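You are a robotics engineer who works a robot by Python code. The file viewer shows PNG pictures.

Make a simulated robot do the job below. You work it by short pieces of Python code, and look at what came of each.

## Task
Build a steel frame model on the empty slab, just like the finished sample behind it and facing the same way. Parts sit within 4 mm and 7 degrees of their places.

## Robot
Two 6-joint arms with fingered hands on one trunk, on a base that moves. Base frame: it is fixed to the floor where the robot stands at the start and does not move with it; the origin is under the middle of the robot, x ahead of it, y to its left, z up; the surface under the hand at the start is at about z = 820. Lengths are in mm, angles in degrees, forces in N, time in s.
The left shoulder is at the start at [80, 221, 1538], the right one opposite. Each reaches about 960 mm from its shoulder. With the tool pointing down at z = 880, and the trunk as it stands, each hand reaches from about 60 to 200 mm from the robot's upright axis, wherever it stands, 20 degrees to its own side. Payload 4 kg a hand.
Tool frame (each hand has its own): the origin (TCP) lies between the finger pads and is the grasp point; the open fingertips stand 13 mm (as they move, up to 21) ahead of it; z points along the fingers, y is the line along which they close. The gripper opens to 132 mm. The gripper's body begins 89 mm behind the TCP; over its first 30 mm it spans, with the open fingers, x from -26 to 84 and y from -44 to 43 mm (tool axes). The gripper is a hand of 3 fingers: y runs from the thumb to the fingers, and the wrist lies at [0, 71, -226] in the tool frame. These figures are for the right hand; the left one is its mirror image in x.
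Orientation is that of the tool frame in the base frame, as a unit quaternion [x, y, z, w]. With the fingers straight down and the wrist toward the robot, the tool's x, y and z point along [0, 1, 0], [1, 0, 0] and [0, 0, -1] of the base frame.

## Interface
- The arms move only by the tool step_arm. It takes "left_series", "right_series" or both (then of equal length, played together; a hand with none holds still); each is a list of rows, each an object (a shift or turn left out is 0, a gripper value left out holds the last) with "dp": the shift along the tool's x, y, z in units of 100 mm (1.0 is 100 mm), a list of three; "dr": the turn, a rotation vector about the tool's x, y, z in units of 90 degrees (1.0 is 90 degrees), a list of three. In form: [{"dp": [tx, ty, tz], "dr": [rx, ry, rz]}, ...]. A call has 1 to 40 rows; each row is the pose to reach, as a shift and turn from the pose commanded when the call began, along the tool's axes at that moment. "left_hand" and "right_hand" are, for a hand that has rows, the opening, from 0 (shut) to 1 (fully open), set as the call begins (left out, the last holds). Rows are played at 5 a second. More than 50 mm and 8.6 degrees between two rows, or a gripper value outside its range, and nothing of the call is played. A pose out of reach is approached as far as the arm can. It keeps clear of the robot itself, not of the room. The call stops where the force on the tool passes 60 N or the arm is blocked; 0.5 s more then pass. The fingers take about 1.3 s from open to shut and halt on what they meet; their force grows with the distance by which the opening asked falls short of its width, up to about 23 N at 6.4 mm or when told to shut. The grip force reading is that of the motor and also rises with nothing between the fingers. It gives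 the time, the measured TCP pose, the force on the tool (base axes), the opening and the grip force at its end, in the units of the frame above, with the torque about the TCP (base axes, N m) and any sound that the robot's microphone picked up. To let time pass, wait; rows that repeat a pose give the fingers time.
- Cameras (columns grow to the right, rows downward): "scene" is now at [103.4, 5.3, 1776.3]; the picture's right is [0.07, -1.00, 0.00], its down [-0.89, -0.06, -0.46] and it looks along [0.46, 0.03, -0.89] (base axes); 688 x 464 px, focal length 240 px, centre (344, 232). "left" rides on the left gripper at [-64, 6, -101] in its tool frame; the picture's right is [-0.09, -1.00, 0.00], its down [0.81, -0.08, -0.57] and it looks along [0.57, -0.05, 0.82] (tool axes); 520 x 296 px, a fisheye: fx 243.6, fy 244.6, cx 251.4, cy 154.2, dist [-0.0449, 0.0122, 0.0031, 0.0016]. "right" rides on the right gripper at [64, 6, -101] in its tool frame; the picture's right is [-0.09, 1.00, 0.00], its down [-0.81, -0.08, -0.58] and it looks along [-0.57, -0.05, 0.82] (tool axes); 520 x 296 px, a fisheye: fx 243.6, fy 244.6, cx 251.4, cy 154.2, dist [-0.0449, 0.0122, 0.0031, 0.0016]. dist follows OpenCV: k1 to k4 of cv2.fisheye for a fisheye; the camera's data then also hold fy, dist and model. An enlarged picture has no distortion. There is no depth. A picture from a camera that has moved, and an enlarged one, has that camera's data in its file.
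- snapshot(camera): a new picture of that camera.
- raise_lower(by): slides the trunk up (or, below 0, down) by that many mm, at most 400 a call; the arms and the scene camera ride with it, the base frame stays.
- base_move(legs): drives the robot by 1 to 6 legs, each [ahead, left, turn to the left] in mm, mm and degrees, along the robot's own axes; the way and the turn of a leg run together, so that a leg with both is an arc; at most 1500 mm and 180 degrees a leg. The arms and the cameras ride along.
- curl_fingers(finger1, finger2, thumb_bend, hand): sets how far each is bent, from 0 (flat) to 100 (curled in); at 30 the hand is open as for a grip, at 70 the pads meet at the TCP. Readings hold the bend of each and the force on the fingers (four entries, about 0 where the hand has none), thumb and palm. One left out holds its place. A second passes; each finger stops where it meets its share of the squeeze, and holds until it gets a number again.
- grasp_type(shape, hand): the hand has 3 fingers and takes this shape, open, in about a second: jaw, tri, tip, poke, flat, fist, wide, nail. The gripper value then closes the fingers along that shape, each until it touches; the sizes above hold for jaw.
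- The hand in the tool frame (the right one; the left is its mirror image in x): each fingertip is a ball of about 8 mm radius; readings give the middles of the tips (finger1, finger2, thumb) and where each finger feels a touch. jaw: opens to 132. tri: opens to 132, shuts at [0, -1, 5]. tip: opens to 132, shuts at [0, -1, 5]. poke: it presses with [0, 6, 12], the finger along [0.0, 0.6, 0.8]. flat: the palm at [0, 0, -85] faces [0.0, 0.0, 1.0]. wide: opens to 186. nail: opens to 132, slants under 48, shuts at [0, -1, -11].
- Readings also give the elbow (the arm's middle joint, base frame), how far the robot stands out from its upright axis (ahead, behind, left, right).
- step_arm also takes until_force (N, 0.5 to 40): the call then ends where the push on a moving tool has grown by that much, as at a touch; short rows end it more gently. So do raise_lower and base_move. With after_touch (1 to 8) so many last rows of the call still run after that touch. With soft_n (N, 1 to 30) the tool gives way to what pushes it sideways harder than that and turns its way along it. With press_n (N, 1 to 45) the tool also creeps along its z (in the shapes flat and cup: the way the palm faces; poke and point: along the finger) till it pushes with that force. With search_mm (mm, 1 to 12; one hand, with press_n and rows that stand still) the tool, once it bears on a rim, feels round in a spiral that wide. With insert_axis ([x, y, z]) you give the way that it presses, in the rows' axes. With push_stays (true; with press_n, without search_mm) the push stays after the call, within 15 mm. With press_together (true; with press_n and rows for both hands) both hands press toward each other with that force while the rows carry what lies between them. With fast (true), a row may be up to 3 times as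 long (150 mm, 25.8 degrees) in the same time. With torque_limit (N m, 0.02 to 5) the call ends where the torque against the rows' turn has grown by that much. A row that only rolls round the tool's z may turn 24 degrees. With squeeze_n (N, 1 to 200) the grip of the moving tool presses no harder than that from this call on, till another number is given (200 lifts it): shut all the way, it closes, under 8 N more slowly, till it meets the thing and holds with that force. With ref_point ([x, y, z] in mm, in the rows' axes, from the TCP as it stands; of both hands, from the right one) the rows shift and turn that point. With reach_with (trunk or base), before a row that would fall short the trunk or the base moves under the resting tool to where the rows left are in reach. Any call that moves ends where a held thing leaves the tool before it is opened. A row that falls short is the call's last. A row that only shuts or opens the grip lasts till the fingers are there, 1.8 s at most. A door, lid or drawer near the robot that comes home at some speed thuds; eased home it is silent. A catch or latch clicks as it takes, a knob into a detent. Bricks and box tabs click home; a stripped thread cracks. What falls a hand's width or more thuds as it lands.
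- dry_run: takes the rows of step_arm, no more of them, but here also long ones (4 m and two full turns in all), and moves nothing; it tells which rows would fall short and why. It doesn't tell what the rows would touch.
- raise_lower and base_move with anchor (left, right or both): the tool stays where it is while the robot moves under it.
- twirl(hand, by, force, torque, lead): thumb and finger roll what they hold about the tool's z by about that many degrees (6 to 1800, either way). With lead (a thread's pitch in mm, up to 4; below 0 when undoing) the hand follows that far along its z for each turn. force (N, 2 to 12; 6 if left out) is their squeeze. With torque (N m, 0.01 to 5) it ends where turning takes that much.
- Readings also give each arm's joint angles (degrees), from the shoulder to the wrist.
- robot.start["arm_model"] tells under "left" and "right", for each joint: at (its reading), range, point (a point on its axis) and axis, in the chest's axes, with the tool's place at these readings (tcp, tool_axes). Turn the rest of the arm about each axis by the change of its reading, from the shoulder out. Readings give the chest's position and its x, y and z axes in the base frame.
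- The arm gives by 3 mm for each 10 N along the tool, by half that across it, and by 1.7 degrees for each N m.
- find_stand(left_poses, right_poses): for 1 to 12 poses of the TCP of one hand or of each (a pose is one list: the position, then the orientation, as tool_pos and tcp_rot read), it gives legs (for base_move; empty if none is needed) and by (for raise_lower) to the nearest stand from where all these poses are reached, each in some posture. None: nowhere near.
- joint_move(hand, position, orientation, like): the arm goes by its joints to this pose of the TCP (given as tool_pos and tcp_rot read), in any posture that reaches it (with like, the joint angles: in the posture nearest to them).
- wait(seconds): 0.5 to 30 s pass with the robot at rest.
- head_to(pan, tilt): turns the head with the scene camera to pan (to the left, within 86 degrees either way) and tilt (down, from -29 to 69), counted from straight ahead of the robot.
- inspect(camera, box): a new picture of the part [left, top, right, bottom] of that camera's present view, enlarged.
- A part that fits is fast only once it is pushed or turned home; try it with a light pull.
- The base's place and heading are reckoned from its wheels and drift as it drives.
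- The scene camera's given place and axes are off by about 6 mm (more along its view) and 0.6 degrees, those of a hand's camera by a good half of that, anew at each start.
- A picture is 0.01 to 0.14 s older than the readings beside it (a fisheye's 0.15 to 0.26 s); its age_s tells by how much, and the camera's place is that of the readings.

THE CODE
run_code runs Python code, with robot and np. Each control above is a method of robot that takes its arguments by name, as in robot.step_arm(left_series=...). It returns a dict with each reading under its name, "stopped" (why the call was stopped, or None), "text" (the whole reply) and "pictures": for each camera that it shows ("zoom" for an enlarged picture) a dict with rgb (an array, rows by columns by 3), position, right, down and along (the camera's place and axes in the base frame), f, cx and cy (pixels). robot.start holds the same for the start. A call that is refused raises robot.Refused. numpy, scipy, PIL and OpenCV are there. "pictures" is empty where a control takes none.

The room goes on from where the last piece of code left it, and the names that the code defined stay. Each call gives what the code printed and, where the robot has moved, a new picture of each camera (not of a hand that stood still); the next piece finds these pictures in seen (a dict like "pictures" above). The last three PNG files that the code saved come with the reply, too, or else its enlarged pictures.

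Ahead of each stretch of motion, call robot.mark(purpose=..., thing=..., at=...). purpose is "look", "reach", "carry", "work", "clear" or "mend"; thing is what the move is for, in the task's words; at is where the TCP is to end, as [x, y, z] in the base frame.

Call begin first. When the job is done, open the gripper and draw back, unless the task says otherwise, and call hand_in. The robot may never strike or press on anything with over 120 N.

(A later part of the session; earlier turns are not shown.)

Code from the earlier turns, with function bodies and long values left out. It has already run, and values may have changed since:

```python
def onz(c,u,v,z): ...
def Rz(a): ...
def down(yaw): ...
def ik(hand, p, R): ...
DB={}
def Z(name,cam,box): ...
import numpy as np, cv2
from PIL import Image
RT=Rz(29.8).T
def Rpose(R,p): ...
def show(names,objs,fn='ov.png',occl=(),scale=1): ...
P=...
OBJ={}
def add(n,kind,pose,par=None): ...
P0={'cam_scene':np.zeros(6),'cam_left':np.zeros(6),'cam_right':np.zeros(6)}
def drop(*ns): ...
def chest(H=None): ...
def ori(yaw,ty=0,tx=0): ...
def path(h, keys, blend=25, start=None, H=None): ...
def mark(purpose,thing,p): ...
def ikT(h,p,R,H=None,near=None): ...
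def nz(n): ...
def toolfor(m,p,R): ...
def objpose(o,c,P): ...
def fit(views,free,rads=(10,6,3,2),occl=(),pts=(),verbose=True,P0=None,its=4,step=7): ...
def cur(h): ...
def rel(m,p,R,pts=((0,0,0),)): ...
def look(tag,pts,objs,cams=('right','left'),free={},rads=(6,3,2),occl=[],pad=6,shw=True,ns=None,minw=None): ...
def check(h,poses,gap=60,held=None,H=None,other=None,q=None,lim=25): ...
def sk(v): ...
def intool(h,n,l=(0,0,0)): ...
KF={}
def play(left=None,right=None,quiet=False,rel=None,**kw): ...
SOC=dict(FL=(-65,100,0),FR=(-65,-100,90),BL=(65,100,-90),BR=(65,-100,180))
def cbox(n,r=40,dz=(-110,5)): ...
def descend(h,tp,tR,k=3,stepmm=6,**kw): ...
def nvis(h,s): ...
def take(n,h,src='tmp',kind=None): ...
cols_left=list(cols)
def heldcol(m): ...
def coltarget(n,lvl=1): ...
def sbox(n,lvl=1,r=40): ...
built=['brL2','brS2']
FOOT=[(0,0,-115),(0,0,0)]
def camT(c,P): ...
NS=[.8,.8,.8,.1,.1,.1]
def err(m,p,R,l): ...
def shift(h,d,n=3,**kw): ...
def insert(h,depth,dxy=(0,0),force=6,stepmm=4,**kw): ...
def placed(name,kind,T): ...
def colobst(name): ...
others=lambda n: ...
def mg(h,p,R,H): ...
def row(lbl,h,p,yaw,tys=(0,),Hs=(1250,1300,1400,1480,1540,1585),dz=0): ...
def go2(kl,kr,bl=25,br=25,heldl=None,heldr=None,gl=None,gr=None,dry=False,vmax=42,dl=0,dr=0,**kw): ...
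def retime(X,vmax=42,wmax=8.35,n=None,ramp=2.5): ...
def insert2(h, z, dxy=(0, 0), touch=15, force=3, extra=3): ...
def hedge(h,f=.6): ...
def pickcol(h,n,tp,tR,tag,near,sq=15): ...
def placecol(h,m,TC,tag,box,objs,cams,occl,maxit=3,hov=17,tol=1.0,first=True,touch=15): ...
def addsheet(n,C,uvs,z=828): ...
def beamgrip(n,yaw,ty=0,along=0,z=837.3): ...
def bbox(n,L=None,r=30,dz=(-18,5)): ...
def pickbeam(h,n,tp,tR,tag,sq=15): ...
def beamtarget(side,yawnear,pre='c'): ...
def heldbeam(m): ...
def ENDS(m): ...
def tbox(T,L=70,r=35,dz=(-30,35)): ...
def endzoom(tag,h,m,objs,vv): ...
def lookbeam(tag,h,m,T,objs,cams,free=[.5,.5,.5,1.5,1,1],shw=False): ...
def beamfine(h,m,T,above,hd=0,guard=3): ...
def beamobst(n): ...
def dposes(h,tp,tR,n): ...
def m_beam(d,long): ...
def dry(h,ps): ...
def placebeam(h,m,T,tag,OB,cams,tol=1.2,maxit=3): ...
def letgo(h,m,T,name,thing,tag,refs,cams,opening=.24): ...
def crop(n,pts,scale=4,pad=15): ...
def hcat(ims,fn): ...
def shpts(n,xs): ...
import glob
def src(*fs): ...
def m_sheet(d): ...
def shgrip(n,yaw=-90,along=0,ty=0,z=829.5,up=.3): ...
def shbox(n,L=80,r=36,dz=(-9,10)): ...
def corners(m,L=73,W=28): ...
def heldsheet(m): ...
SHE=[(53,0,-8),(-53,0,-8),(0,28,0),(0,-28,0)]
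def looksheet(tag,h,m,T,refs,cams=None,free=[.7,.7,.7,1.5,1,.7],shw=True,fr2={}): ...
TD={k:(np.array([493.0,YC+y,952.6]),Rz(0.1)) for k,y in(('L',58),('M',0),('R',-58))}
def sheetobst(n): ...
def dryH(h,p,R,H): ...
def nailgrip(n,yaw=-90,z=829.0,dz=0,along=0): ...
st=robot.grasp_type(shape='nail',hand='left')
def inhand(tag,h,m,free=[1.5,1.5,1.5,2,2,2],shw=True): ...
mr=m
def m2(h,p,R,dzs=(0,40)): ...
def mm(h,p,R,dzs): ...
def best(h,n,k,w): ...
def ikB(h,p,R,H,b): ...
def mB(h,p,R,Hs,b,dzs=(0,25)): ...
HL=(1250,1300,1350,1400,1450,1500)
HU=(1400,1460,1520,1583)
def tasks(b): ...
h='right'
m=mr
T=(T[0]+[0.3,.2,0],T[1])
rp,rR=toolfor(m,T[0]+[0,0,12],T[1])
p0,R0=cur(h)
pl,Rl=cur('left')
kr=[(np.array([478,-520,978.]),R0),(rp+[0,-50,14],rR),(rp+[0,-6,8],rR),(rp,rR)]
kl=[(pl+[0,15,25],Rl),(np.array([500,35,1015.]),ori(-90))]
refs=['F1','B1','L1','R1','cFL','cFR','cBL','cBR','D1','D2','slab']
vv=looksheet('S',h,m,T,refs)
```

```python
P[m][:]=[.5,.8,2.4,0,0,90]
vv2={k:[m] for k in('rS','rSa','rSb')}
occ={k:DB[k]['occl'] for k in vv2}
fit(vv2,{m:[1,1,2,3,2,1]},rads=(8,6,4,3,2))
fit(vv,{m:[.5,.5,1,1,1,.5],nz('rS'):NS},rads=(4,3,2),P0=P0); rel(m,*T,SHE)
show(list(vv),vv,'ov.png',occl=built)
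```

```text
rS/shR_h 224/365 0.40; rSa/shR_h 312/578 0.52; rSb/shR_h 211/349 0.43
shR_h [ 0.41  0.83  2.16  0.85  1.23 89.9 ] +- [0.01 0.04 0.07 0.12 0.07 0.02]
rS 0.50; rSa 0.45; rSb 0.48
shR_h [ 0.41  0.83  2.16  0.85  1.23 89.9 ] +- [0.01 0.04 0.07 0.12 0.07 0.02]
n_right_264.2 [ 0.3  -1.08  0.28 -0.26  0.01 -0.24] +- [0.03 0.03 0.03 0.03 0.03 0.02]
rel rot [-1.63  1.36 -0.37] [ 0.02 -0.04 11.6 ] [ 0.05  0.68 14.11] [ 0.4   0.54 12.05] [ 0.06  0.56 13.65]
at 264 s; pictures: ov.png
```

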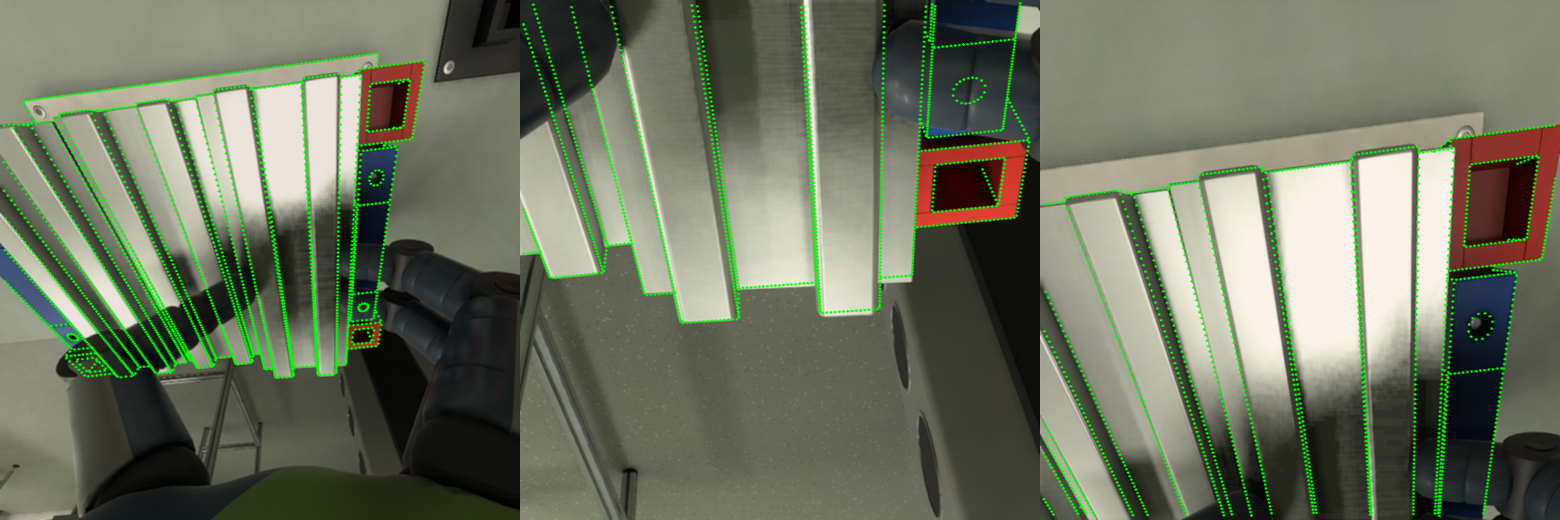

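```python
tp,tR=toolfor(m,T[0]+[0,-.2,-1.8],T[1])
descend(h,tp,tR,stepmm=2.2,until_force=2.5); print(st['right_fingertips'])
vv=looksheet('S1',h,m,T,refs,free=[.7,.7,.7,1.5,1.5,.7],fr2={'D2':[.3,.5,0,0,0,.3]}); print(P['D2'])
```

```text
right T [ 492.42 -179.68  951.      1.24   -0.69  -89.32] F [-0.24  0.6  -0.6 ] gap 37.4 ff [3.5, 3.8, 0.1, 0.0, 7.5, 0.0] q [-51.  15.   0.  72.  28. -58. 131.] [[11.4, 21.9, -9.3], [-12.2, 22.4, -10.2], [-3.3, -27.0, -1.7]]
t 266.4 H 1582.7 stopped stopped in row 7 (right hand): the force on the tool changed by as much as was asked; the commanded pose now l [] {}
[[11.9, 29.1, -10.2], [-11.8, 26.4, -9.7], [0.3, -27.5, -11.7]]
shR_h [ 1.22  0.84  2.    1.08  1.39 89.91] [-0.26 -0.27 -0.48 -0.12 -0.01 -0.09]
rel rot [0.26 0.15 0.4 ] [-0.35 -1.08 -0.18] [-0.35 -1.81  0.09] [-0.52 -1.48  0.08] [-0.13 -1.48 -0.17]
[ 494.01 -121.    952.48   -0.41    0.08    0.44]
at 266 s; pictures: scene, right, ov.png
```

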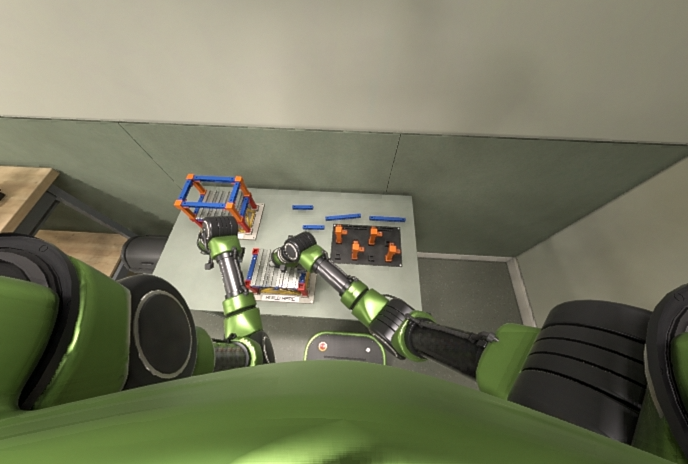

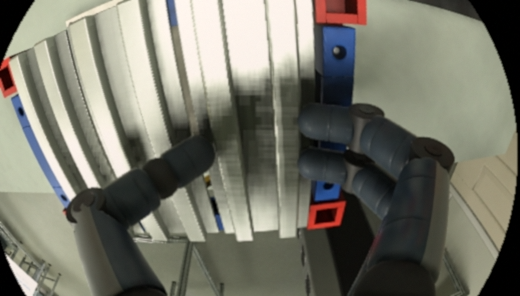

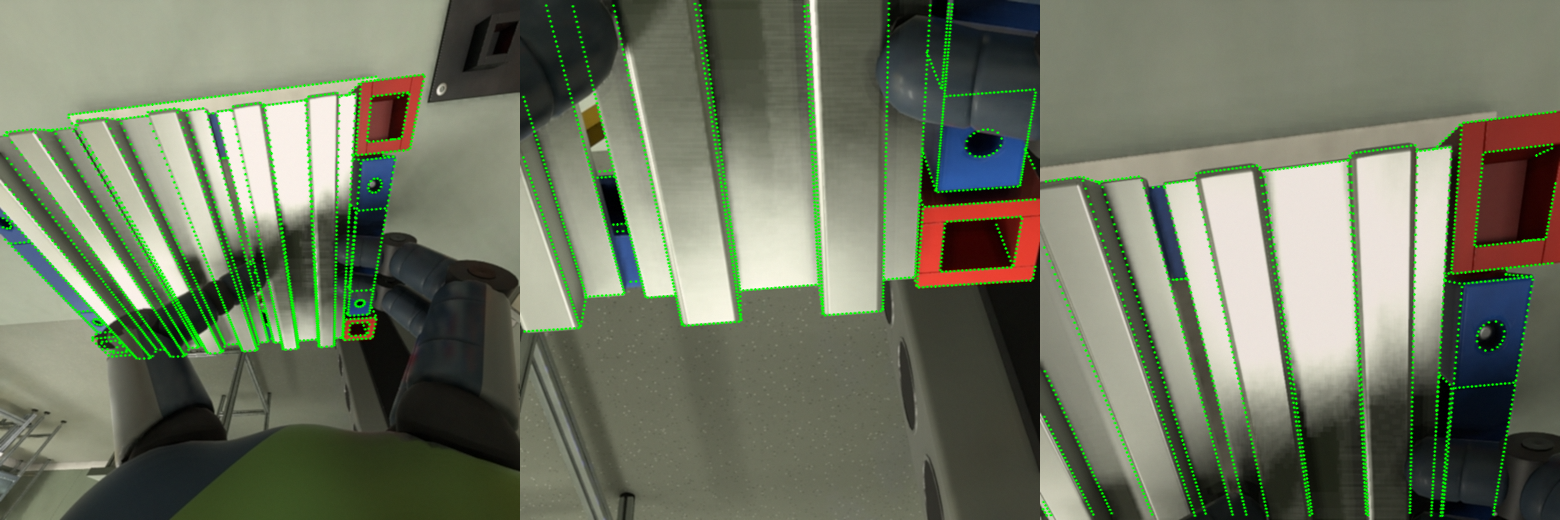

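```python
mark('clear','deck sheet',cur(h)[0]+[0,0,30])
p0,R0=cur(h); q,Q=objpose(m,dict(st=st),P)
play(right=[(p0+np.array(d),R0) for d in((0,0,0),(0,0,0),(0,0,2),(0,0,7),(0,0,18),(0,0,30))],rel=True,right_hand=.315)
add('D3','sheet',[q[0],q[1],952.7,0,0,.4]); built.append('D3'); drop(m)
vv=look('S2',tbox(TD['M'],85,105,(-5,10)),['D3']+refs,cams=(h,'left'),occl=built,free={k:[1,1,.7,.5,.5,1] for k in('D1','D2','D3')},rads=(6,3,2))
for k,n in zip('LMR',('D1','D2','D3')): rel(n,*TD[k]); sheetobst(n)
c=Z('sbase','scene',[280,270,480,380]); Image.fromarray(c['rgb']).resize((1200,int(1200*c['rgb'].shape[0]/c['rgb'].shape[1]))).save('a.png')
```

```text
right T [ 492.26 -180.97  981.9     1.24   -0.69  -89.32] F [ 0.22 -0.01  0.1 ] gap 41.3 ff [0.0, 0.0, 0.0, 0.0, 0.0, 0.0] q [-51.  15.   0.  78.  26. -62. 134.] 
t 268.8 H 1582.7 stopped  [] {}
rS2 0.37; lS2 0.38
n_right_268.8 [ 0.99  1.34 -0.18  0.05 -0.1  -0.01] +- [0.09 0.13 0.18 0.07 0.06 0.04]
n_left_268.8 [-0.02  1.28 -0.44 -0.02 -0.02 -0.  ] +- [0.15 0.12 0.25 0.05 0.05 0.03]
D1 [492.8  -62.56 952.62  -0.37  -0.23  -0.24] +- [0.13 0.12 0.15 0.25 0.14 0.11]
D2 [ 493.08 -120.36  952.74   -0.16   -0.07    0.44] +- [0.12 0.12 0.15 0.19 0.12 0.09]
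D3 [ 492.88 -180.85  952.61   -0.27   -0.08    0.62] +- [0.11 0.13 0.15 0.19 0.11 0.1 ]
rel rot [-0.37 -0.23 -0.34] [-0.2   1.29  0.02]
rel rot [-0.16 -0.07  0.34] [0.08 1.49 0.14]
rel rot [-0.27 -0.08  0.52] [-0.12 -1.    0.01]
at 269 s; pictures: scene, right, ov.png, a.png
```

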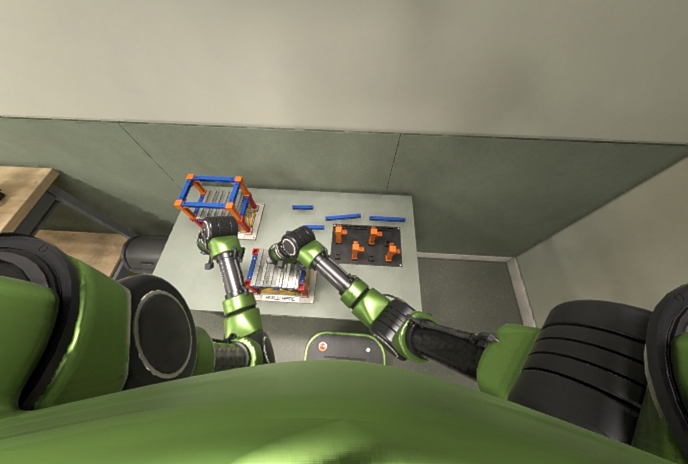

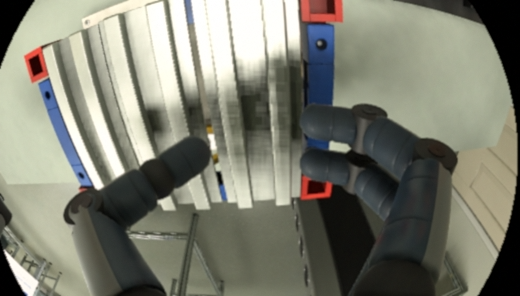

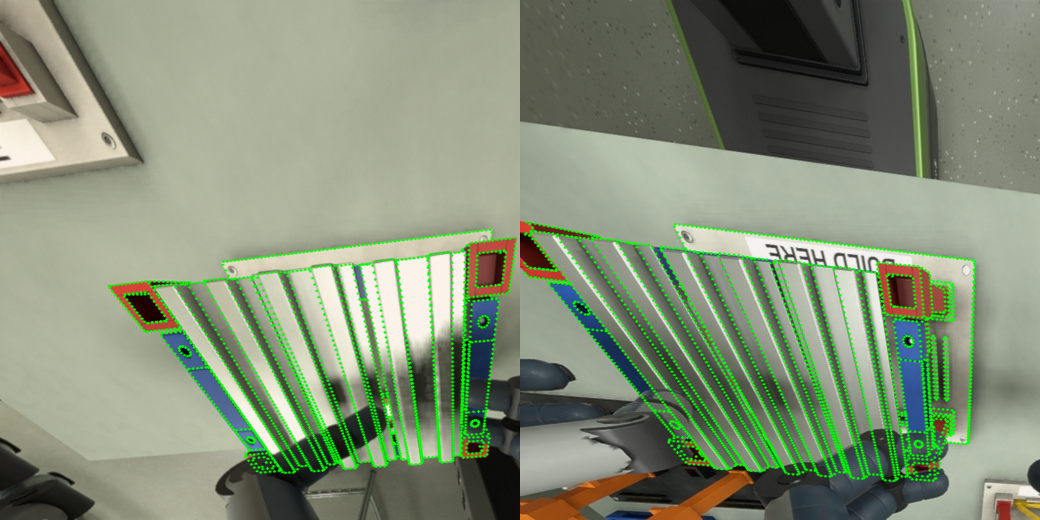

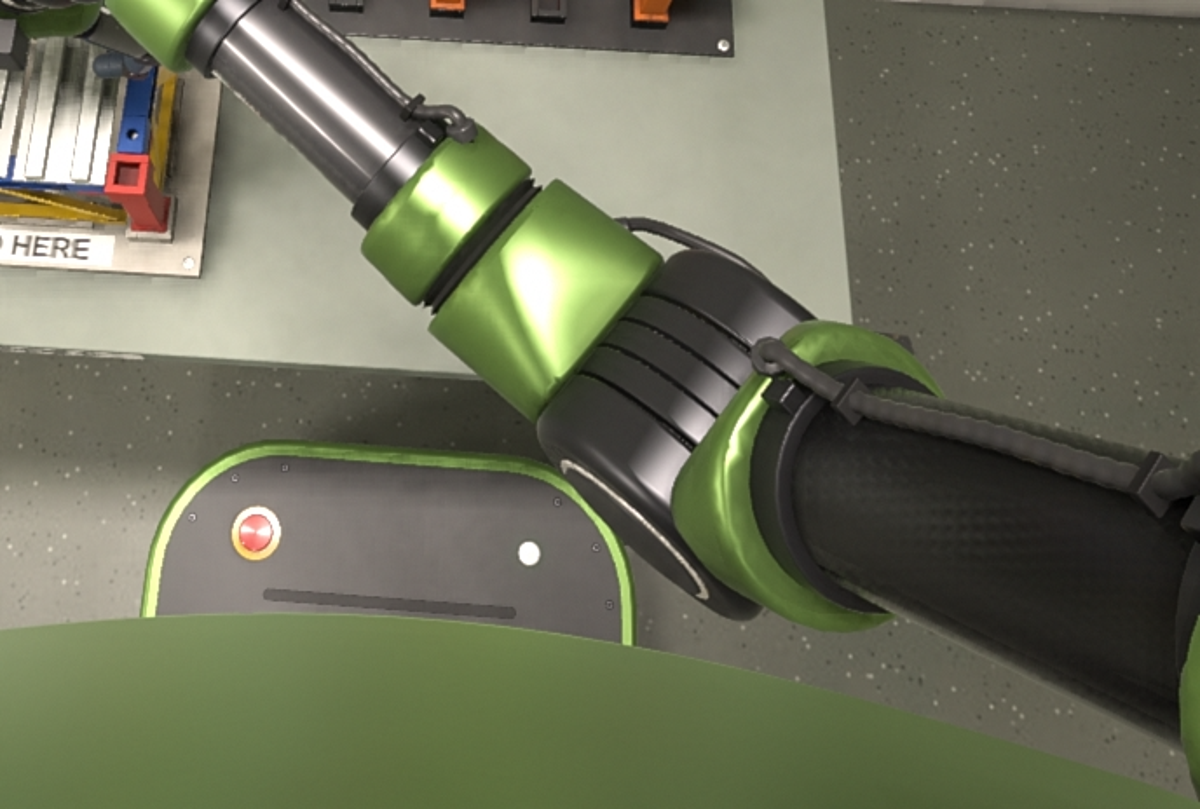

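```python
print([k for k in DB if DB[k]['hand']=='scene' and DB[k]['f']<400])
c0=robot.start['pictures']['scene']; Image.fromarray(c0['rgb']).resize((1376,928),Image.BICUBIC).save('a.png')
print(sorted(glob.glob('*scene*.png'))[-12:], len(glob.glob('*.png')))
for b in((0,0,0),(0,-170,0),(-20,-170,0)):
    print(b)
    for h_ in('left','right'):
        print(h_[0],'pick',*['%s %d'%(n_,mB(h_,np.r_[P[n_][:2],942.5],ori(-90),(1583,),b,(0,40))[0]) for n_ in cols_left],'| place',*['%s %d'%(k,mB(h_,P['c'+k][:3]+[0,0,102.5],ori(-90+SOC[k][2]),(1583,),b)[0]) for k in SOC])
```

```text
[]
['n_scene.png'] 9
(0, 0, 0)
l pick oF2 2 oF4 -99 oB1 11 oB3 -99 | place FL 17 FR -37 BL 17 BR 5
r pick oF2 32 oF4 19 oB1 41 oB3 28 | place FL 19 FR -12 BL -99 BR -10
(0, -170, 0)
l pick oF2 9 oF4 3 oB1 18 oB3 11 | place FL 31 FR -33 BL 33 BR -8
r pick oF2 47 oF4 34 oB1 -99 oB3 43 | place FL -99 FR 9 BL -99 BR -99
(-20, -170, 0)
l pick oF2 10 oF4 5 oB1 20 oB3 14 | place FL 31 FR -34 BL 34 BR -7
r pick oF2 48 oF4 34 oB1 -99 oB3 38 | place FL -99 FR -99 BL -99 BR -99
at 269 s; pictures: a.png
```

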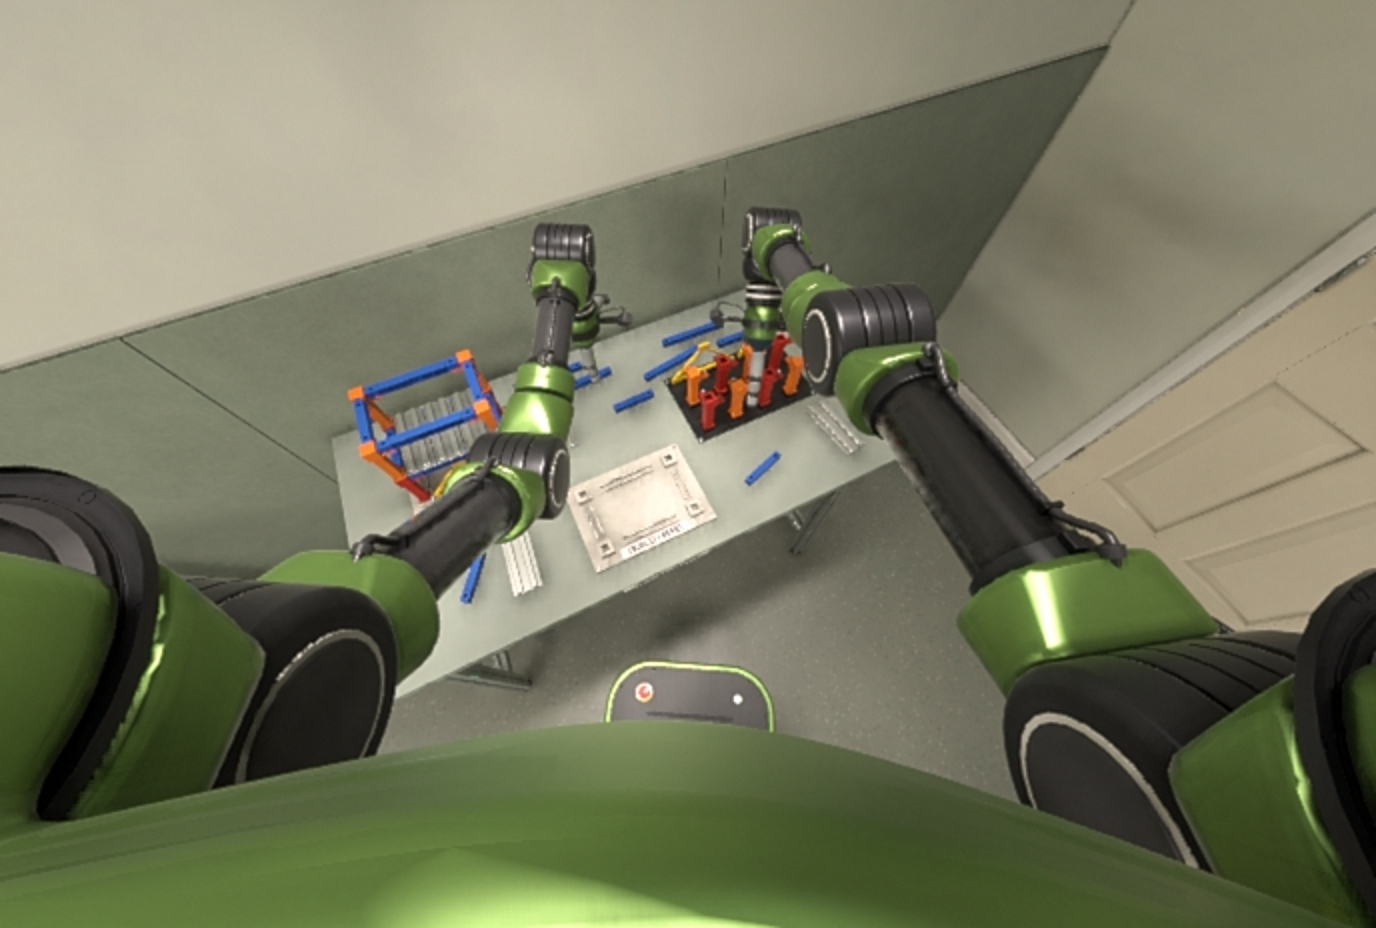

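```python
cc=dict(c0); cc['hand']='scene'; cc['st']=robot.start; C=camT(cc,P)
print('right foot',onz(C,793/2,554/2,0),onz(C,793/2,554/2,40),'left foot',onz(C,530/2,686/2,0))
C2=camT(DB['sbase'],P); s=DB['sbase']['rgb'].shape[1]/1200
for z in(150,250,350): print(z,onz(C2,400*s,447*s,z),onz(C2,634*s,620*s,z),onz(C2,141*s,610*s,z),'| start',RT.T@onz(C,690/2,662/2,z))
print(robot.start['stands out'])
# base top height from two views (scene + left hand)
Image.fromarray(c0['rgb'][230:300,370:450]).resize((960,840),Image.BICUBIC).save('a.png')
```

```text
right foot [ 406.2 -643.2    0. ] [ 399.05 -629.76   40.  ] left foot [402.58 394.2    0.  ]
150 [ 357.46 -401.01  150.  ] [ 208.22 -649.26  150.  ] [ 186.39 -144.31  150.  ] | start [250.8    9.29 150.  ]
250 [ 348.28 -400.54  250.  ] [ 207.96 -633.95  250.  ] [ 187.44 -159.18  250.  ] | start [241.52   8.96 250.  ]
350 [ 339.11 -400.07  350.  ] [ 207.7  -618.64  350.  ] [ 188.49 -174.06  350.  ] | start [232.24   8.63 350.  ]
[811.0, 290.0, 293.0, 305.0]
at 269 s; pictures: a.png
```

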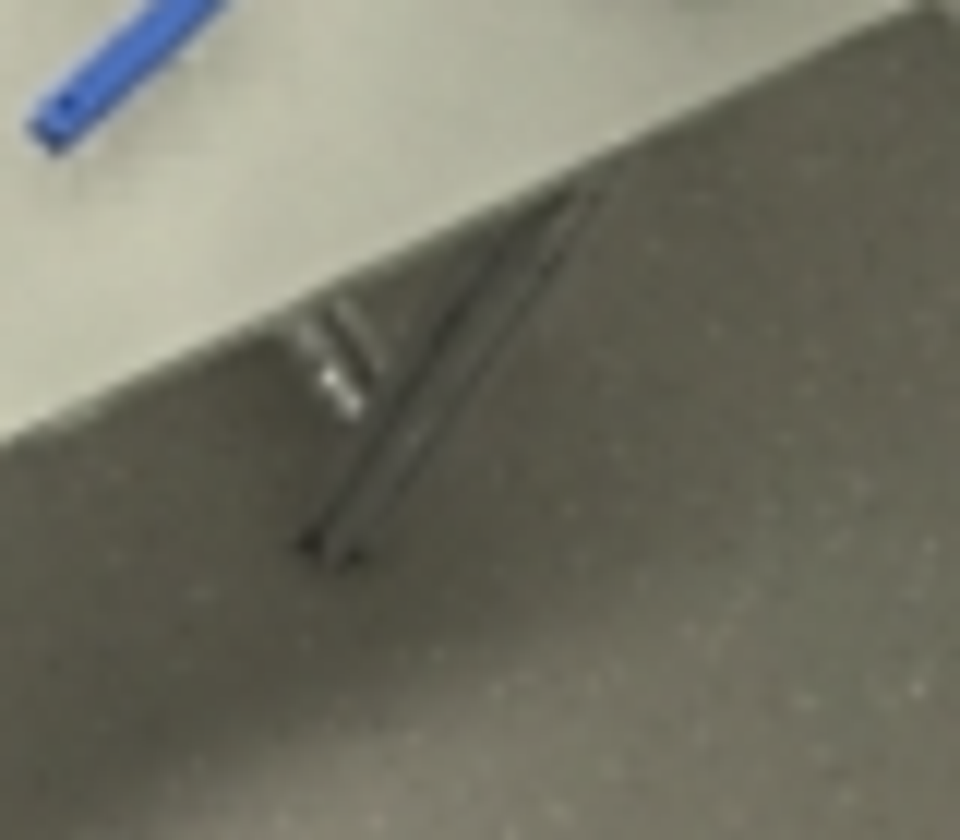

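```python
def ikBq(h,p,R,H,b):
    cp,cR=chest(H); cp=cp+[b[0],b[1],0]; so=ik(h,cR.T@(np.array(p,float)+[0,0,3]-cp),cR.T@R)
    return (round(so[0][0]),round(so[0][1][3])) if so else None
for dy in(-145,-155,-165):
    print(dy,[(t,[ikBq('right',P['cFR'][:3]+[0,0,102.5+dz],ori(0,*t),1583,(0,dy,0)) for dz in(0,22)]) for t in((0,0),(5,0),(5,-4),(8,-4))])
def colgrip(n,yaw=-90,ty=0,depth=1.5,tx=0):
    p,R=objpose(n,dict(st=st),P); Rg=ori(yaw+P[n][5],ty,tx); return p-[0,0,depth+4.5]-Rg@[0,-.4,4.5],Rg
lp,lR=colgrip('oB1',ty=-5,depth=2); rp,rR=colgrip('oF4',ty=5,tx=-3,depth=2.5); print(lp,rp)
pl,Rl=cur('left'); pr,Rr=cur('right')
kr=[(pr+[5,-40,18],Rr),(rp+[0,0,48],rR)]
kl=[(np.array([590,-150,1015.]),ori(-90)),(lp+[0,0,48],lR)]
a,b=go2(kl,kr,dry=True,dl=2)
for h_,x in(('left',a),('right',b)): check(h_,[x[-1]],140,q=ikT(h_,*x[-1])[1],other=[(b if h_=='left' else a)[-1]])
```

```text
-145 [((0, 0), [(8, 44), (5, 49)]), ((5, 0), [(9, 51), (5, 56)]), ((5, -4), [(9, 56), (6, 59)]), ((8, -4), [(10, 59), (7, 63)])]
-155 [((0, 0), [(11, 39), (7, 44)]), ((5, 0), [(10, 47), (7, 52)]), ((5, -4), [(11, 52), (8, 56)]), ((8, -4), [(11, 56), (8, 60)])]
-165 [((0, 0), [(13, 32), (9, 39)]), ((5, 0), [(12, 43), (9, 48)]), ((5, -4), [(12, 48), (9, 53)]), ((8, -4), [(13, 53), (10, 57)])]
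[ 678.49 -341.78  942.  ] [ 602.88 -564.03  941.52]
left 15 rows; joint margin 7@11 dq 9 end q [ -25.   30.    0.   56.  -36. -106.  -71.] {}
right 15 rows; joint margin 22@12 dq 6 end q [  0.   2.   0.  96.  37. -93.  91.] {'R1': (22, 0), 'D2': (21, 0), 'D2r': (18, 0), 'D3': (19, 0), 'D3r': (11, 0)}
every row is in reach
left 1 rows; joint margin 9@0 dq 0 end q [ -25.   30.    0.   56.  -36. -106.  -71.] {}
right 1 rows; joint margin 22@0 dq 0 end q [  0.   2.   0.  96.  37. -93.  91.] {}
at 269 s; pictures: scene
```

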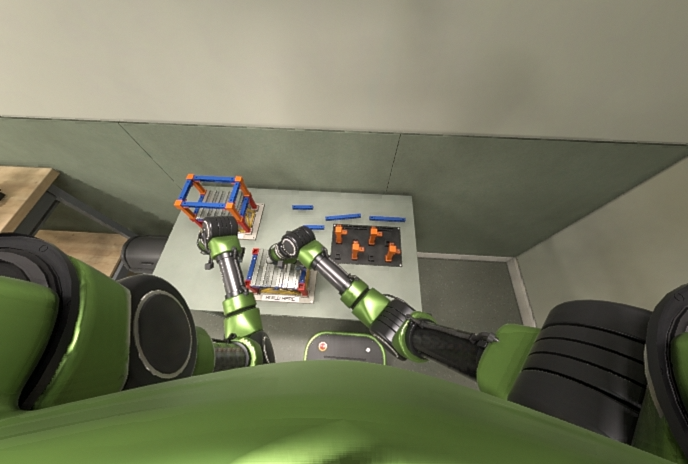

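```python
mark('reach','orange columns',lp)
go2(kl,kr,dl=2)
st=robot.grasp_type(shape='jaw',hand='left'); st=robot.grasp_type(shape='jaw',hand='right')
a=retime(path('left',[(lp+[0,0,21],lR)]),n=6,ramp=2); b=retime(path('right',[(rp+[0,0,21],rR)]),n=6,ramp=2)
play(left=a,right=b,rel=True,left_hand=.26,right_hand=.26)
vv=look('T',{'left':cbox('oB1'),'right':cbox('oF4')},{'left':['oB1','oF2'],'right':['oF4','oB3']},cams=('left','right'),occl=cols_left,free={'oB1':[.7,.7,0,0,0,1],'oF4':[.7,.7,0,0,0,1]},rads=(8,4,2))
print(intool('left','oB1'),intool('right','oF4'),st['left_shape'],st['right_shape'])
```

```text
left 15 rows; joint margin 7@11 dq 9 end q [ -25.   30.    0.   56.  -36. -106.  -71.] {}
right 15 rows; joint margin 22@12 dq 6 end q [  0.   2.   0.  96.  37. -93.  91.] {'R1': (22, 0), 'D2': (21, 0), 'D2r': (18, 0), 'D3': (19, 0), 'D3r': (11, 0)}
left T [ 679.5  -340.17  990.7    -4.73    0.08  -89.76] F [-0.26  0.96 -0.3 ] gap 40.9 ff [0.0, 0.1, 0.0, 0.0, 0.0, 0.0] q [ -24.   30.    0.   57.  -36. -106.  -71.] 
right T [ 605.41 -562.91  987.2     5.01   -2.55  -89.5 ] F [-0.24 -0.21  0.8 ] gap 41.3 ff [0.0, 0.1, 0.0, 0.0, 0.0, 0.1] q [  0.   2.   0.  95.  38. -92.  90.] 
t 273.1 H 1584.1 stopped  [] {}
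err left [1.   1.61 0.7 ] [ 0.08 -0.27  0.28]
err right [ 2.52  1.12 -2.32] [ 0.44 -0.    0.2 ]
left T [ 679.75 -342.74  962.     -5.31    0.09  -90.34] F [ 0.17  0.71 -0.6 ] gap 36.8 ff [0.1, 0.0, 0.0, 0.0, 0.0, 0.1] q [ -25.   32.    0.   49.  -35. -101.  -68.] 
right T [ 599.34 -566.46  964.      5.1    -3.14  -90.  ] F [-0.2   0.46  0.5 ] gap 37.5 ff [0.1, 0.1, 0.0, 0.0, 0.1, 0.0] q [  0.   1.   0.  92.  37. -89.  88.] 
t 276.9 H 1584.1 stopped  [] {}
lT/oB1 197/227 0.24; rT/oF4 167/193 0.33; rT/oB3 15/16 0.47
n_left_276.9 [-0.17 -0.11  0.2   0.03 -0.03 -0.  ] +- [0.53 0.53 0.25 0.05 0.06 0.1 ]
n_right_276.9 [ 0.79 -0.46 -0.64  0.06  0.02 -0.01] +- [0.24 0.35 0.22 0.07 0.09 0.1 ]
oB1 [ 678.23 -341.3   940.46    0.      0.      0.1 ] +- [0.53 0.53 0.15]
oF4 [ 603.3  -563.31  939.91    0.      0.      0.29] +- [0.21 0.34 0.15]
[ 0.32 -1.5  18.23] [ 1.46 -4.64 19.33] jaw jaw
at 277 s; pictures: scene, right, left, ov.png
```

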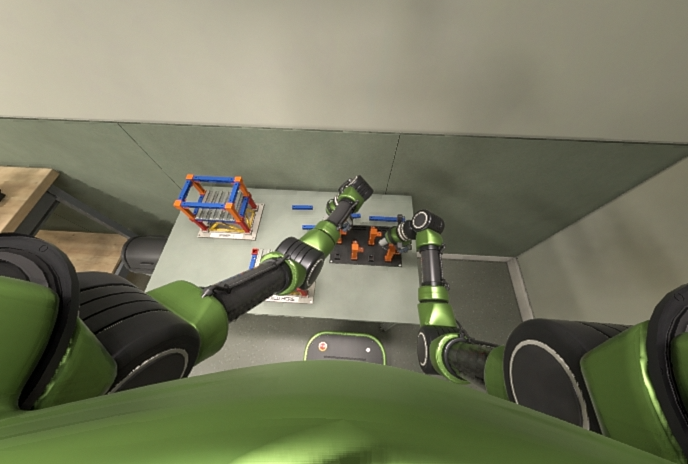

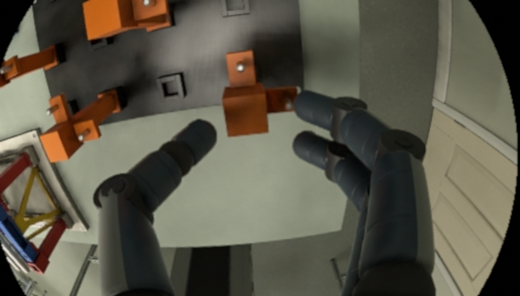

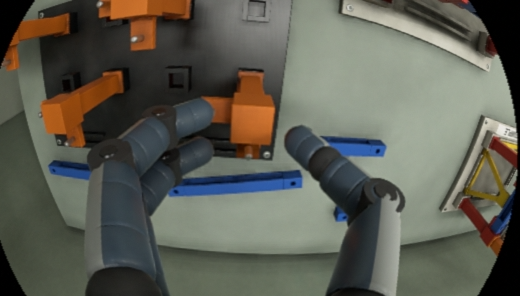

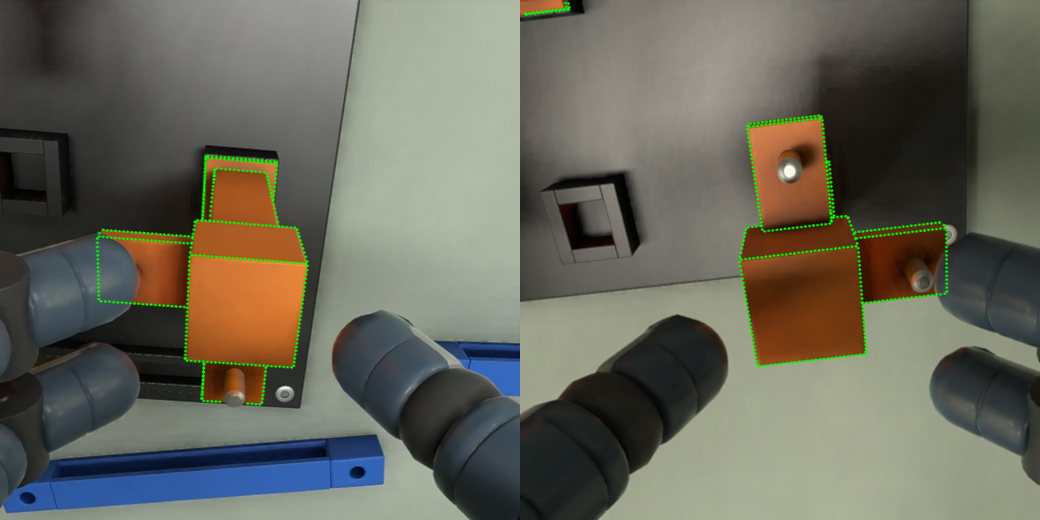

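```python
lp,lR=colgrip('oB1',ty=-5,depth=2)
ml=pickcol('left','oB1',lp,lR,'U',['oF2']); print(ml,P.get(ml))
```

```text
lU0/oB1 172/211 0.26
n_left_278.2 [-0.28  0.64  1.41 -0.03 -0.04 -0.05] +- [0.12 0.05 0.24 0.05 0.06 0.08]
grip error in tool [-0.36  0.7  -1.38] ff [0.0, 0.1, 0.0, 0.0, 0.0, 0.0]
left T [ 677.76 -342.41  941.7    -4.85   -0.37  -89.96] F [ 0.79 -0.22  0.  ] gap 21.9 ff [6.5, 6.3, 0.0, 0.2, 12.6, 0.0] q [-24.  32.   0.  44. -34. -98. -65.] [[-11.0, 11.6, 4.7], [11.4, 11.0, 5.4], [0.6, -13.5, 2.3]]
t 279.7 H 1584.1 stopped  [] {}
[[-11.7, 16.6, 4.6], [11.0, 17.6, 4.4], [0.0, -18.7, 2.9]]
lUg/tmp 149/208 0.27
n_left_279.7 [ 0.02  0.15 -0.04 -0.   -0.   -0.  ] +- [0.63 0.63 0.36 0.1  0.1  0.1 ]
tmp [ 678.21 -341.53  944.03    0.34    0.16    0.29] +- [0.63 0.63 0.28 0.12 0.13 0.19]
[ 0.24 -0.71 -2.41]
oB1_h [-0.71  0.24  2.41  0.69 -4.69 90.25]
at 280 s; pictures: scene, right, left, ov.png
```

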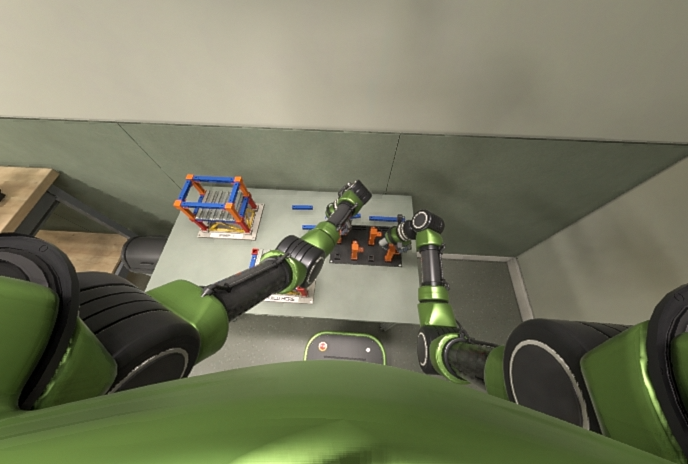

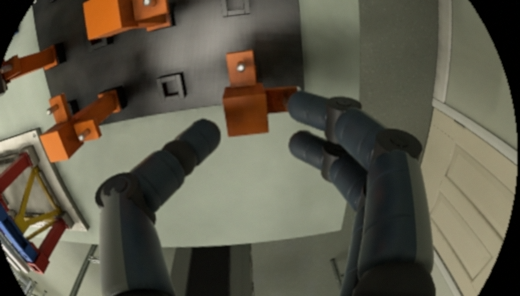

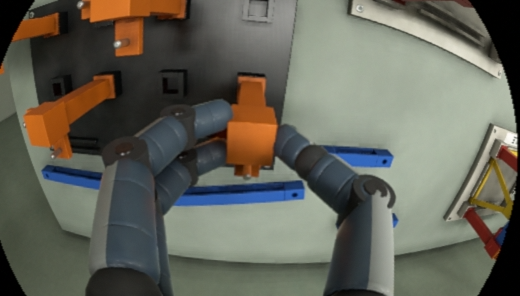

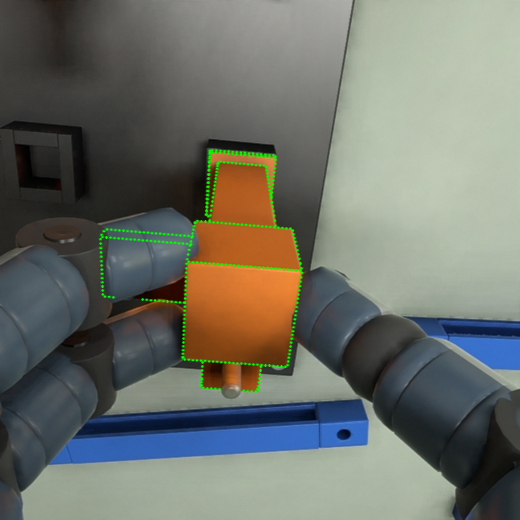

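```python
rp,rR=colgrip('oF4',ty=5,tx=-3,depth=2.5); mark('reach','orange column',rp)
print(hedge('right'),cur('right')[0]-rp,KF['right'][0]-rp)
mr=pickcol('right','oF4',rp,rR,'V',['oB3']); print(mr,P.get(mr))
```

```text
[-0.79 -0.63  0.  ] [-3.52 -2.9  22.58] [-2.21 -1.84 22.4 ]
rV0/oF4 119/166 0.30; rV0/oB3 29/42 0.39
n_right_281.0 [ 0.48  0.51  0.53 -0.   -0.02 -0.04] +- [0.08 0.04 0.19 0.08 0.07 0.07]
grip error in tool [-0.08  0.75  0.42] ff [0.0, 0.1, 0.0, 0.0, 0.0, 0.0]
right T [ 602.3  -564.7   940.8     4.99   -3.11  -90.  ] F [ 0.05  0.09 -0.1 ] gap 21.4 ff [6.3, 7.3, 0.0, 0.0, 13.1, 0.0] q [  0.   2.   0.  88.  37. -86.  86.] [[12.2, 12.4, 3.8], [-10.9, 11.7, 4.9], [-0.5, -11.5, 4.5]]
t 282.9 H 1584.1 stopped  [] {}
[[11.6, 18.4, 4.5], [-12.0, 18.1, 5.3], [-0.9, -18.0, 3.3]]
rVg/tmp 74/170 0.30; rVg/oB3 33/40 0.29
n_right_282.9 [ 0.7  -0.06 -0.62 -0.02 -0.   -0.02] +- [0.2  0.29 0.35 0.1  0.09 0.1 ]
tmp [ 603.12 -564.16  944.09    0.21   -0.84    0.51] +- [0.24 0.32 0.28 0.7  0.3  0.44]
[ 0.45 -0.39 -3.92]
oF4_h [-0.39  0.45  3.92  3.38  4.12 90.49]
at 283 s; pictures: scene, right, ov.png
```

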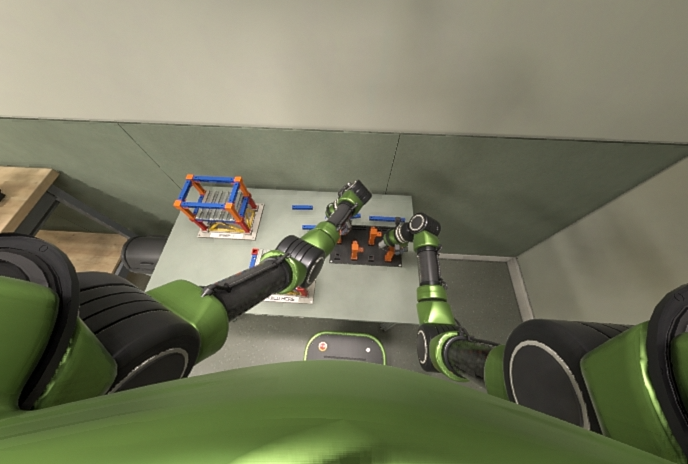

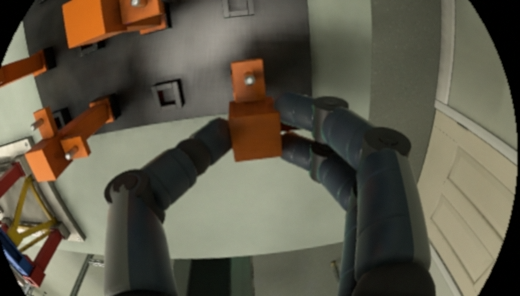

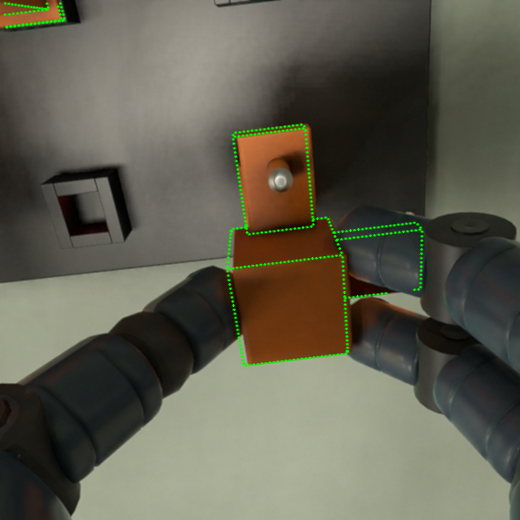

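```python
def otarget(k):
    x=P['c'+k]; return x[:3]+[0,0,104.1],Rz(x[5])
TC=otarget('BR'); lp,lR=toolfor(ml,TC[0]+[0,0,22],TC[1]); print(Rpose(lR@down(0).T,lp),mg('left',lp,lR,None))
pl,Rl=cur('left'); pr,Rr=cur('right')
kl=[(pl+[0,0,48],Rl),(lp+[8,-8,10],lR,'J',np.array([10,-15,15.])),(lp,lR)]
kr=[(pr+[0,0,50],Rr),(np.array([480,-545,1010.]),Rr)]
a,b=go2(kl,kr,heldl=heldcol(ml),heldr=heldcol(mr),dry=True,bl=20)
for p,R in a[::3]: print(Rpose(R@down(0).T,p).round(),int(ikT('left',p,R)[0]),(p+R@np.array(heldcol(ml)[5][:3])).round())
```

```text
[ 557.89 -221.36 1075.9    -4.69   -0.71   89.79] 8.584509617769541
left 27 rows; joint margin -1@9 dq 9 end q [   5.   -3.    0.  116.   42. -106.   98.] {'table': (12, 0), 'cBR': (6, 26), 'D3': (11, 26), 'D3r': (11, 26), 'R1': (14, 26), 'B1': (14, 26), 'cBRp': (25, 26), 'cBRq': (25, 26)}
right 27 rows; joint margin 22@3 dq 7 end q [ -4. -17.   0. 118.  37. -92.  96.] {'table': (12, 0)}
every row is in reach
[ 678. -343.  950.   -5.   -0.  -90.] 15 [ 678. -341.  840.]
[ 672. -338. 1000.    1.   -6.  -78.] 4 [ 686. -344.  891.]
[ 662. -329. 1017.    8.  -16.  -58.] 0 [ 697. -340.  913.]
[ 651. -319. 1032.    8.  -26.  -36.] 0 [ 702. -326.  935.]
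[ 639. -308. 1047.    2.  -32.  -10.] 0 [ 696. -303.  954.]
[ 624. -293. 1059.   -6.  -32.   19.] 2 [ 679. -278.  965.]
[ 608. -276. 1069.  -13.  -26.   45.] 5 [ 651. -254.  970.]
[ 590. -256. 1077.  -13.  -15.   67.] 7 [ 614. -238.  972.]
[ 570. -234. 1084.   -7.   -3.   86.] 8 [ 574. -231.  975.]
at 283 s; pictures: scene
```

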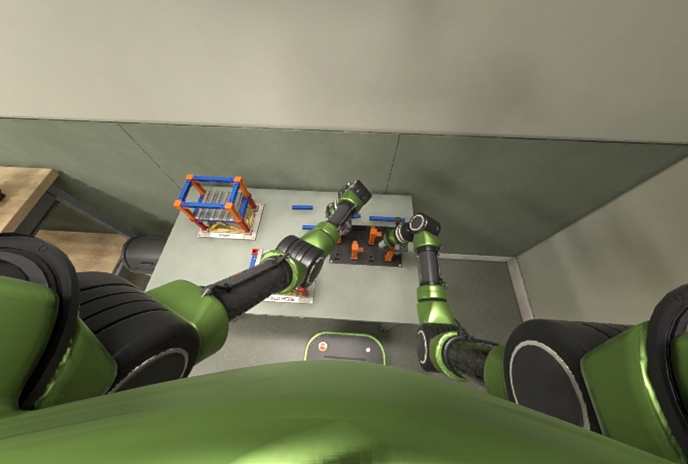

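```python
kl=[(pl+[0,0,44],Rl),(lp+[8,-8,9],lR,'J',np.array([14,-15,4.])),(lp,lR)]
a,b=go2(kl,kr,heldl=heldcol(ml),heldr=heldcol(mr),dry=True,bl=20); print([(x[0]-pl).round() for x in a[:4]])
mark('carry','orange column to the back right corner',toolfor(ml,*TC)[0])
go2(kl,kr,heldl=heldcol(ml),heldr=heldcol(mr),bl=20)
def obox(k,r=40): p=P['c'+k][:3]; return [p+np.array([a,b,z]) for a in(-r,r) for b in(-r,r) for z in(-25,135)]
OBJ[ml]=('orap','left'); OBJ[mr]=('orap','right')
OB={'left':[ml,'cBR','B1','R1','D3'],'scene':[ml,'cBR','cFR','R1','D3','F1']}
vv=look('W',obox('BR'),OB,cams=('left','scene'),free={ml:[.7,.7,.7,1.5,1.5,1.5]},occl=built,rads=(8,5,3,2)); rel(ml,*TC,FOOT)
```

```text
left 27 rows; joint margin 1@9 dq 9 end q [   5.   -3.    0.  116.   42. -106.   98.] {'table': (12, 0), 'cBR': (6, 26), 'D3': (11, 26), 'D3r': (11, 26), 'R1': (14, 26), 'B1': (14, 26), 'cBRp': (25, 26), 'cBRq': (25, 26)}
right 27 rows; joint margin 22@3 dq 7 end q [ -4. -17.   0. 118.  37. -92.  96.] {'table': (12, 0)}
every row is in reach
[array([-0.,  0.,  8.]), array([-0.,  0., 33.]), array([-2.,  2., 48.]), array([-5.,  5., 52.])]
left 27 rows; joint margin 1@9 dq 9 end q [   5.   -3.    0.  116.   42. -106.   98.] {'table': (12, 0), 'cBR': (6, 26), 'D3': (11, 26), 'D3r': (11, 26), 'R1': (14, 26), 'B1': (14, 26), 'cBRp': (25, 26), 'cBRq': (25, 26)}
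right 27 rows; joint margin 22@3 dq 7 end q [ -4. -17.   0. 118.  37. -92.  96.] {'table': (12, 0)}
left T [ 558.01 -221.5  1077.2    -4.82   -0.74   89.81] F [-0.67  0.04 -1.9 ] gap 21.9 ff [6.8, 6.8, 0.0, 0.0, 13.3, 0.1] q [   4.   -3.    0.  116.   42. -106.   98.] [[-11.3, 11.8, 5.5], [11.1, 10.3, 5.1], [0.5, -12.7, 3.0]]
right T [ 480.22 -544.45 1010.      4.99   -3.11  -90.  ] F [ 0.56 -0.43 -1.6 ] gap 20.7 ff [6.3, 6.4, 0.1, 0.0, 12.5, 0.1] q [ -4. -17.   0. 117.  37. -92.  96.] [[11.9, 12.2, 4.3], [-11.7, 12.0, 3.7], [-0.6, -11.4, 4.1]]
t 289.4 H 1583.2 stopped  [] {}
err left [ 0.12 -0.15  1.3 ] [ 0.03 -0.13  0.02]
err right [0.22 0.55 0.  ] [0.02 0.   0.02]
lW 0.40; sW 0.38
n_left_289.4 [-1.38 -0.24  0.19 -0.01  0.03 -0.03] +- [0.17 0.15 0.28 0.06 0.07 0.05]
n_scene_289.4 [ 0.04 -0.35  0.05 -0.02 -0.    0.04] +- [0.68 0.65 0.67 0.04 0.04 0.06]
oB1_h [-0.72  0.41  2.05  1.36 -5.23 90.67] +- [0.06 0.13 0.2  0.07 0.07 0.18]
rel rot [-0.69  0.42  0.4 ] [-2.26 -1.79 23.13] [-1.41 -0.4  23.12]
at 289 s; pictures: scene, right, left, ov.png
```

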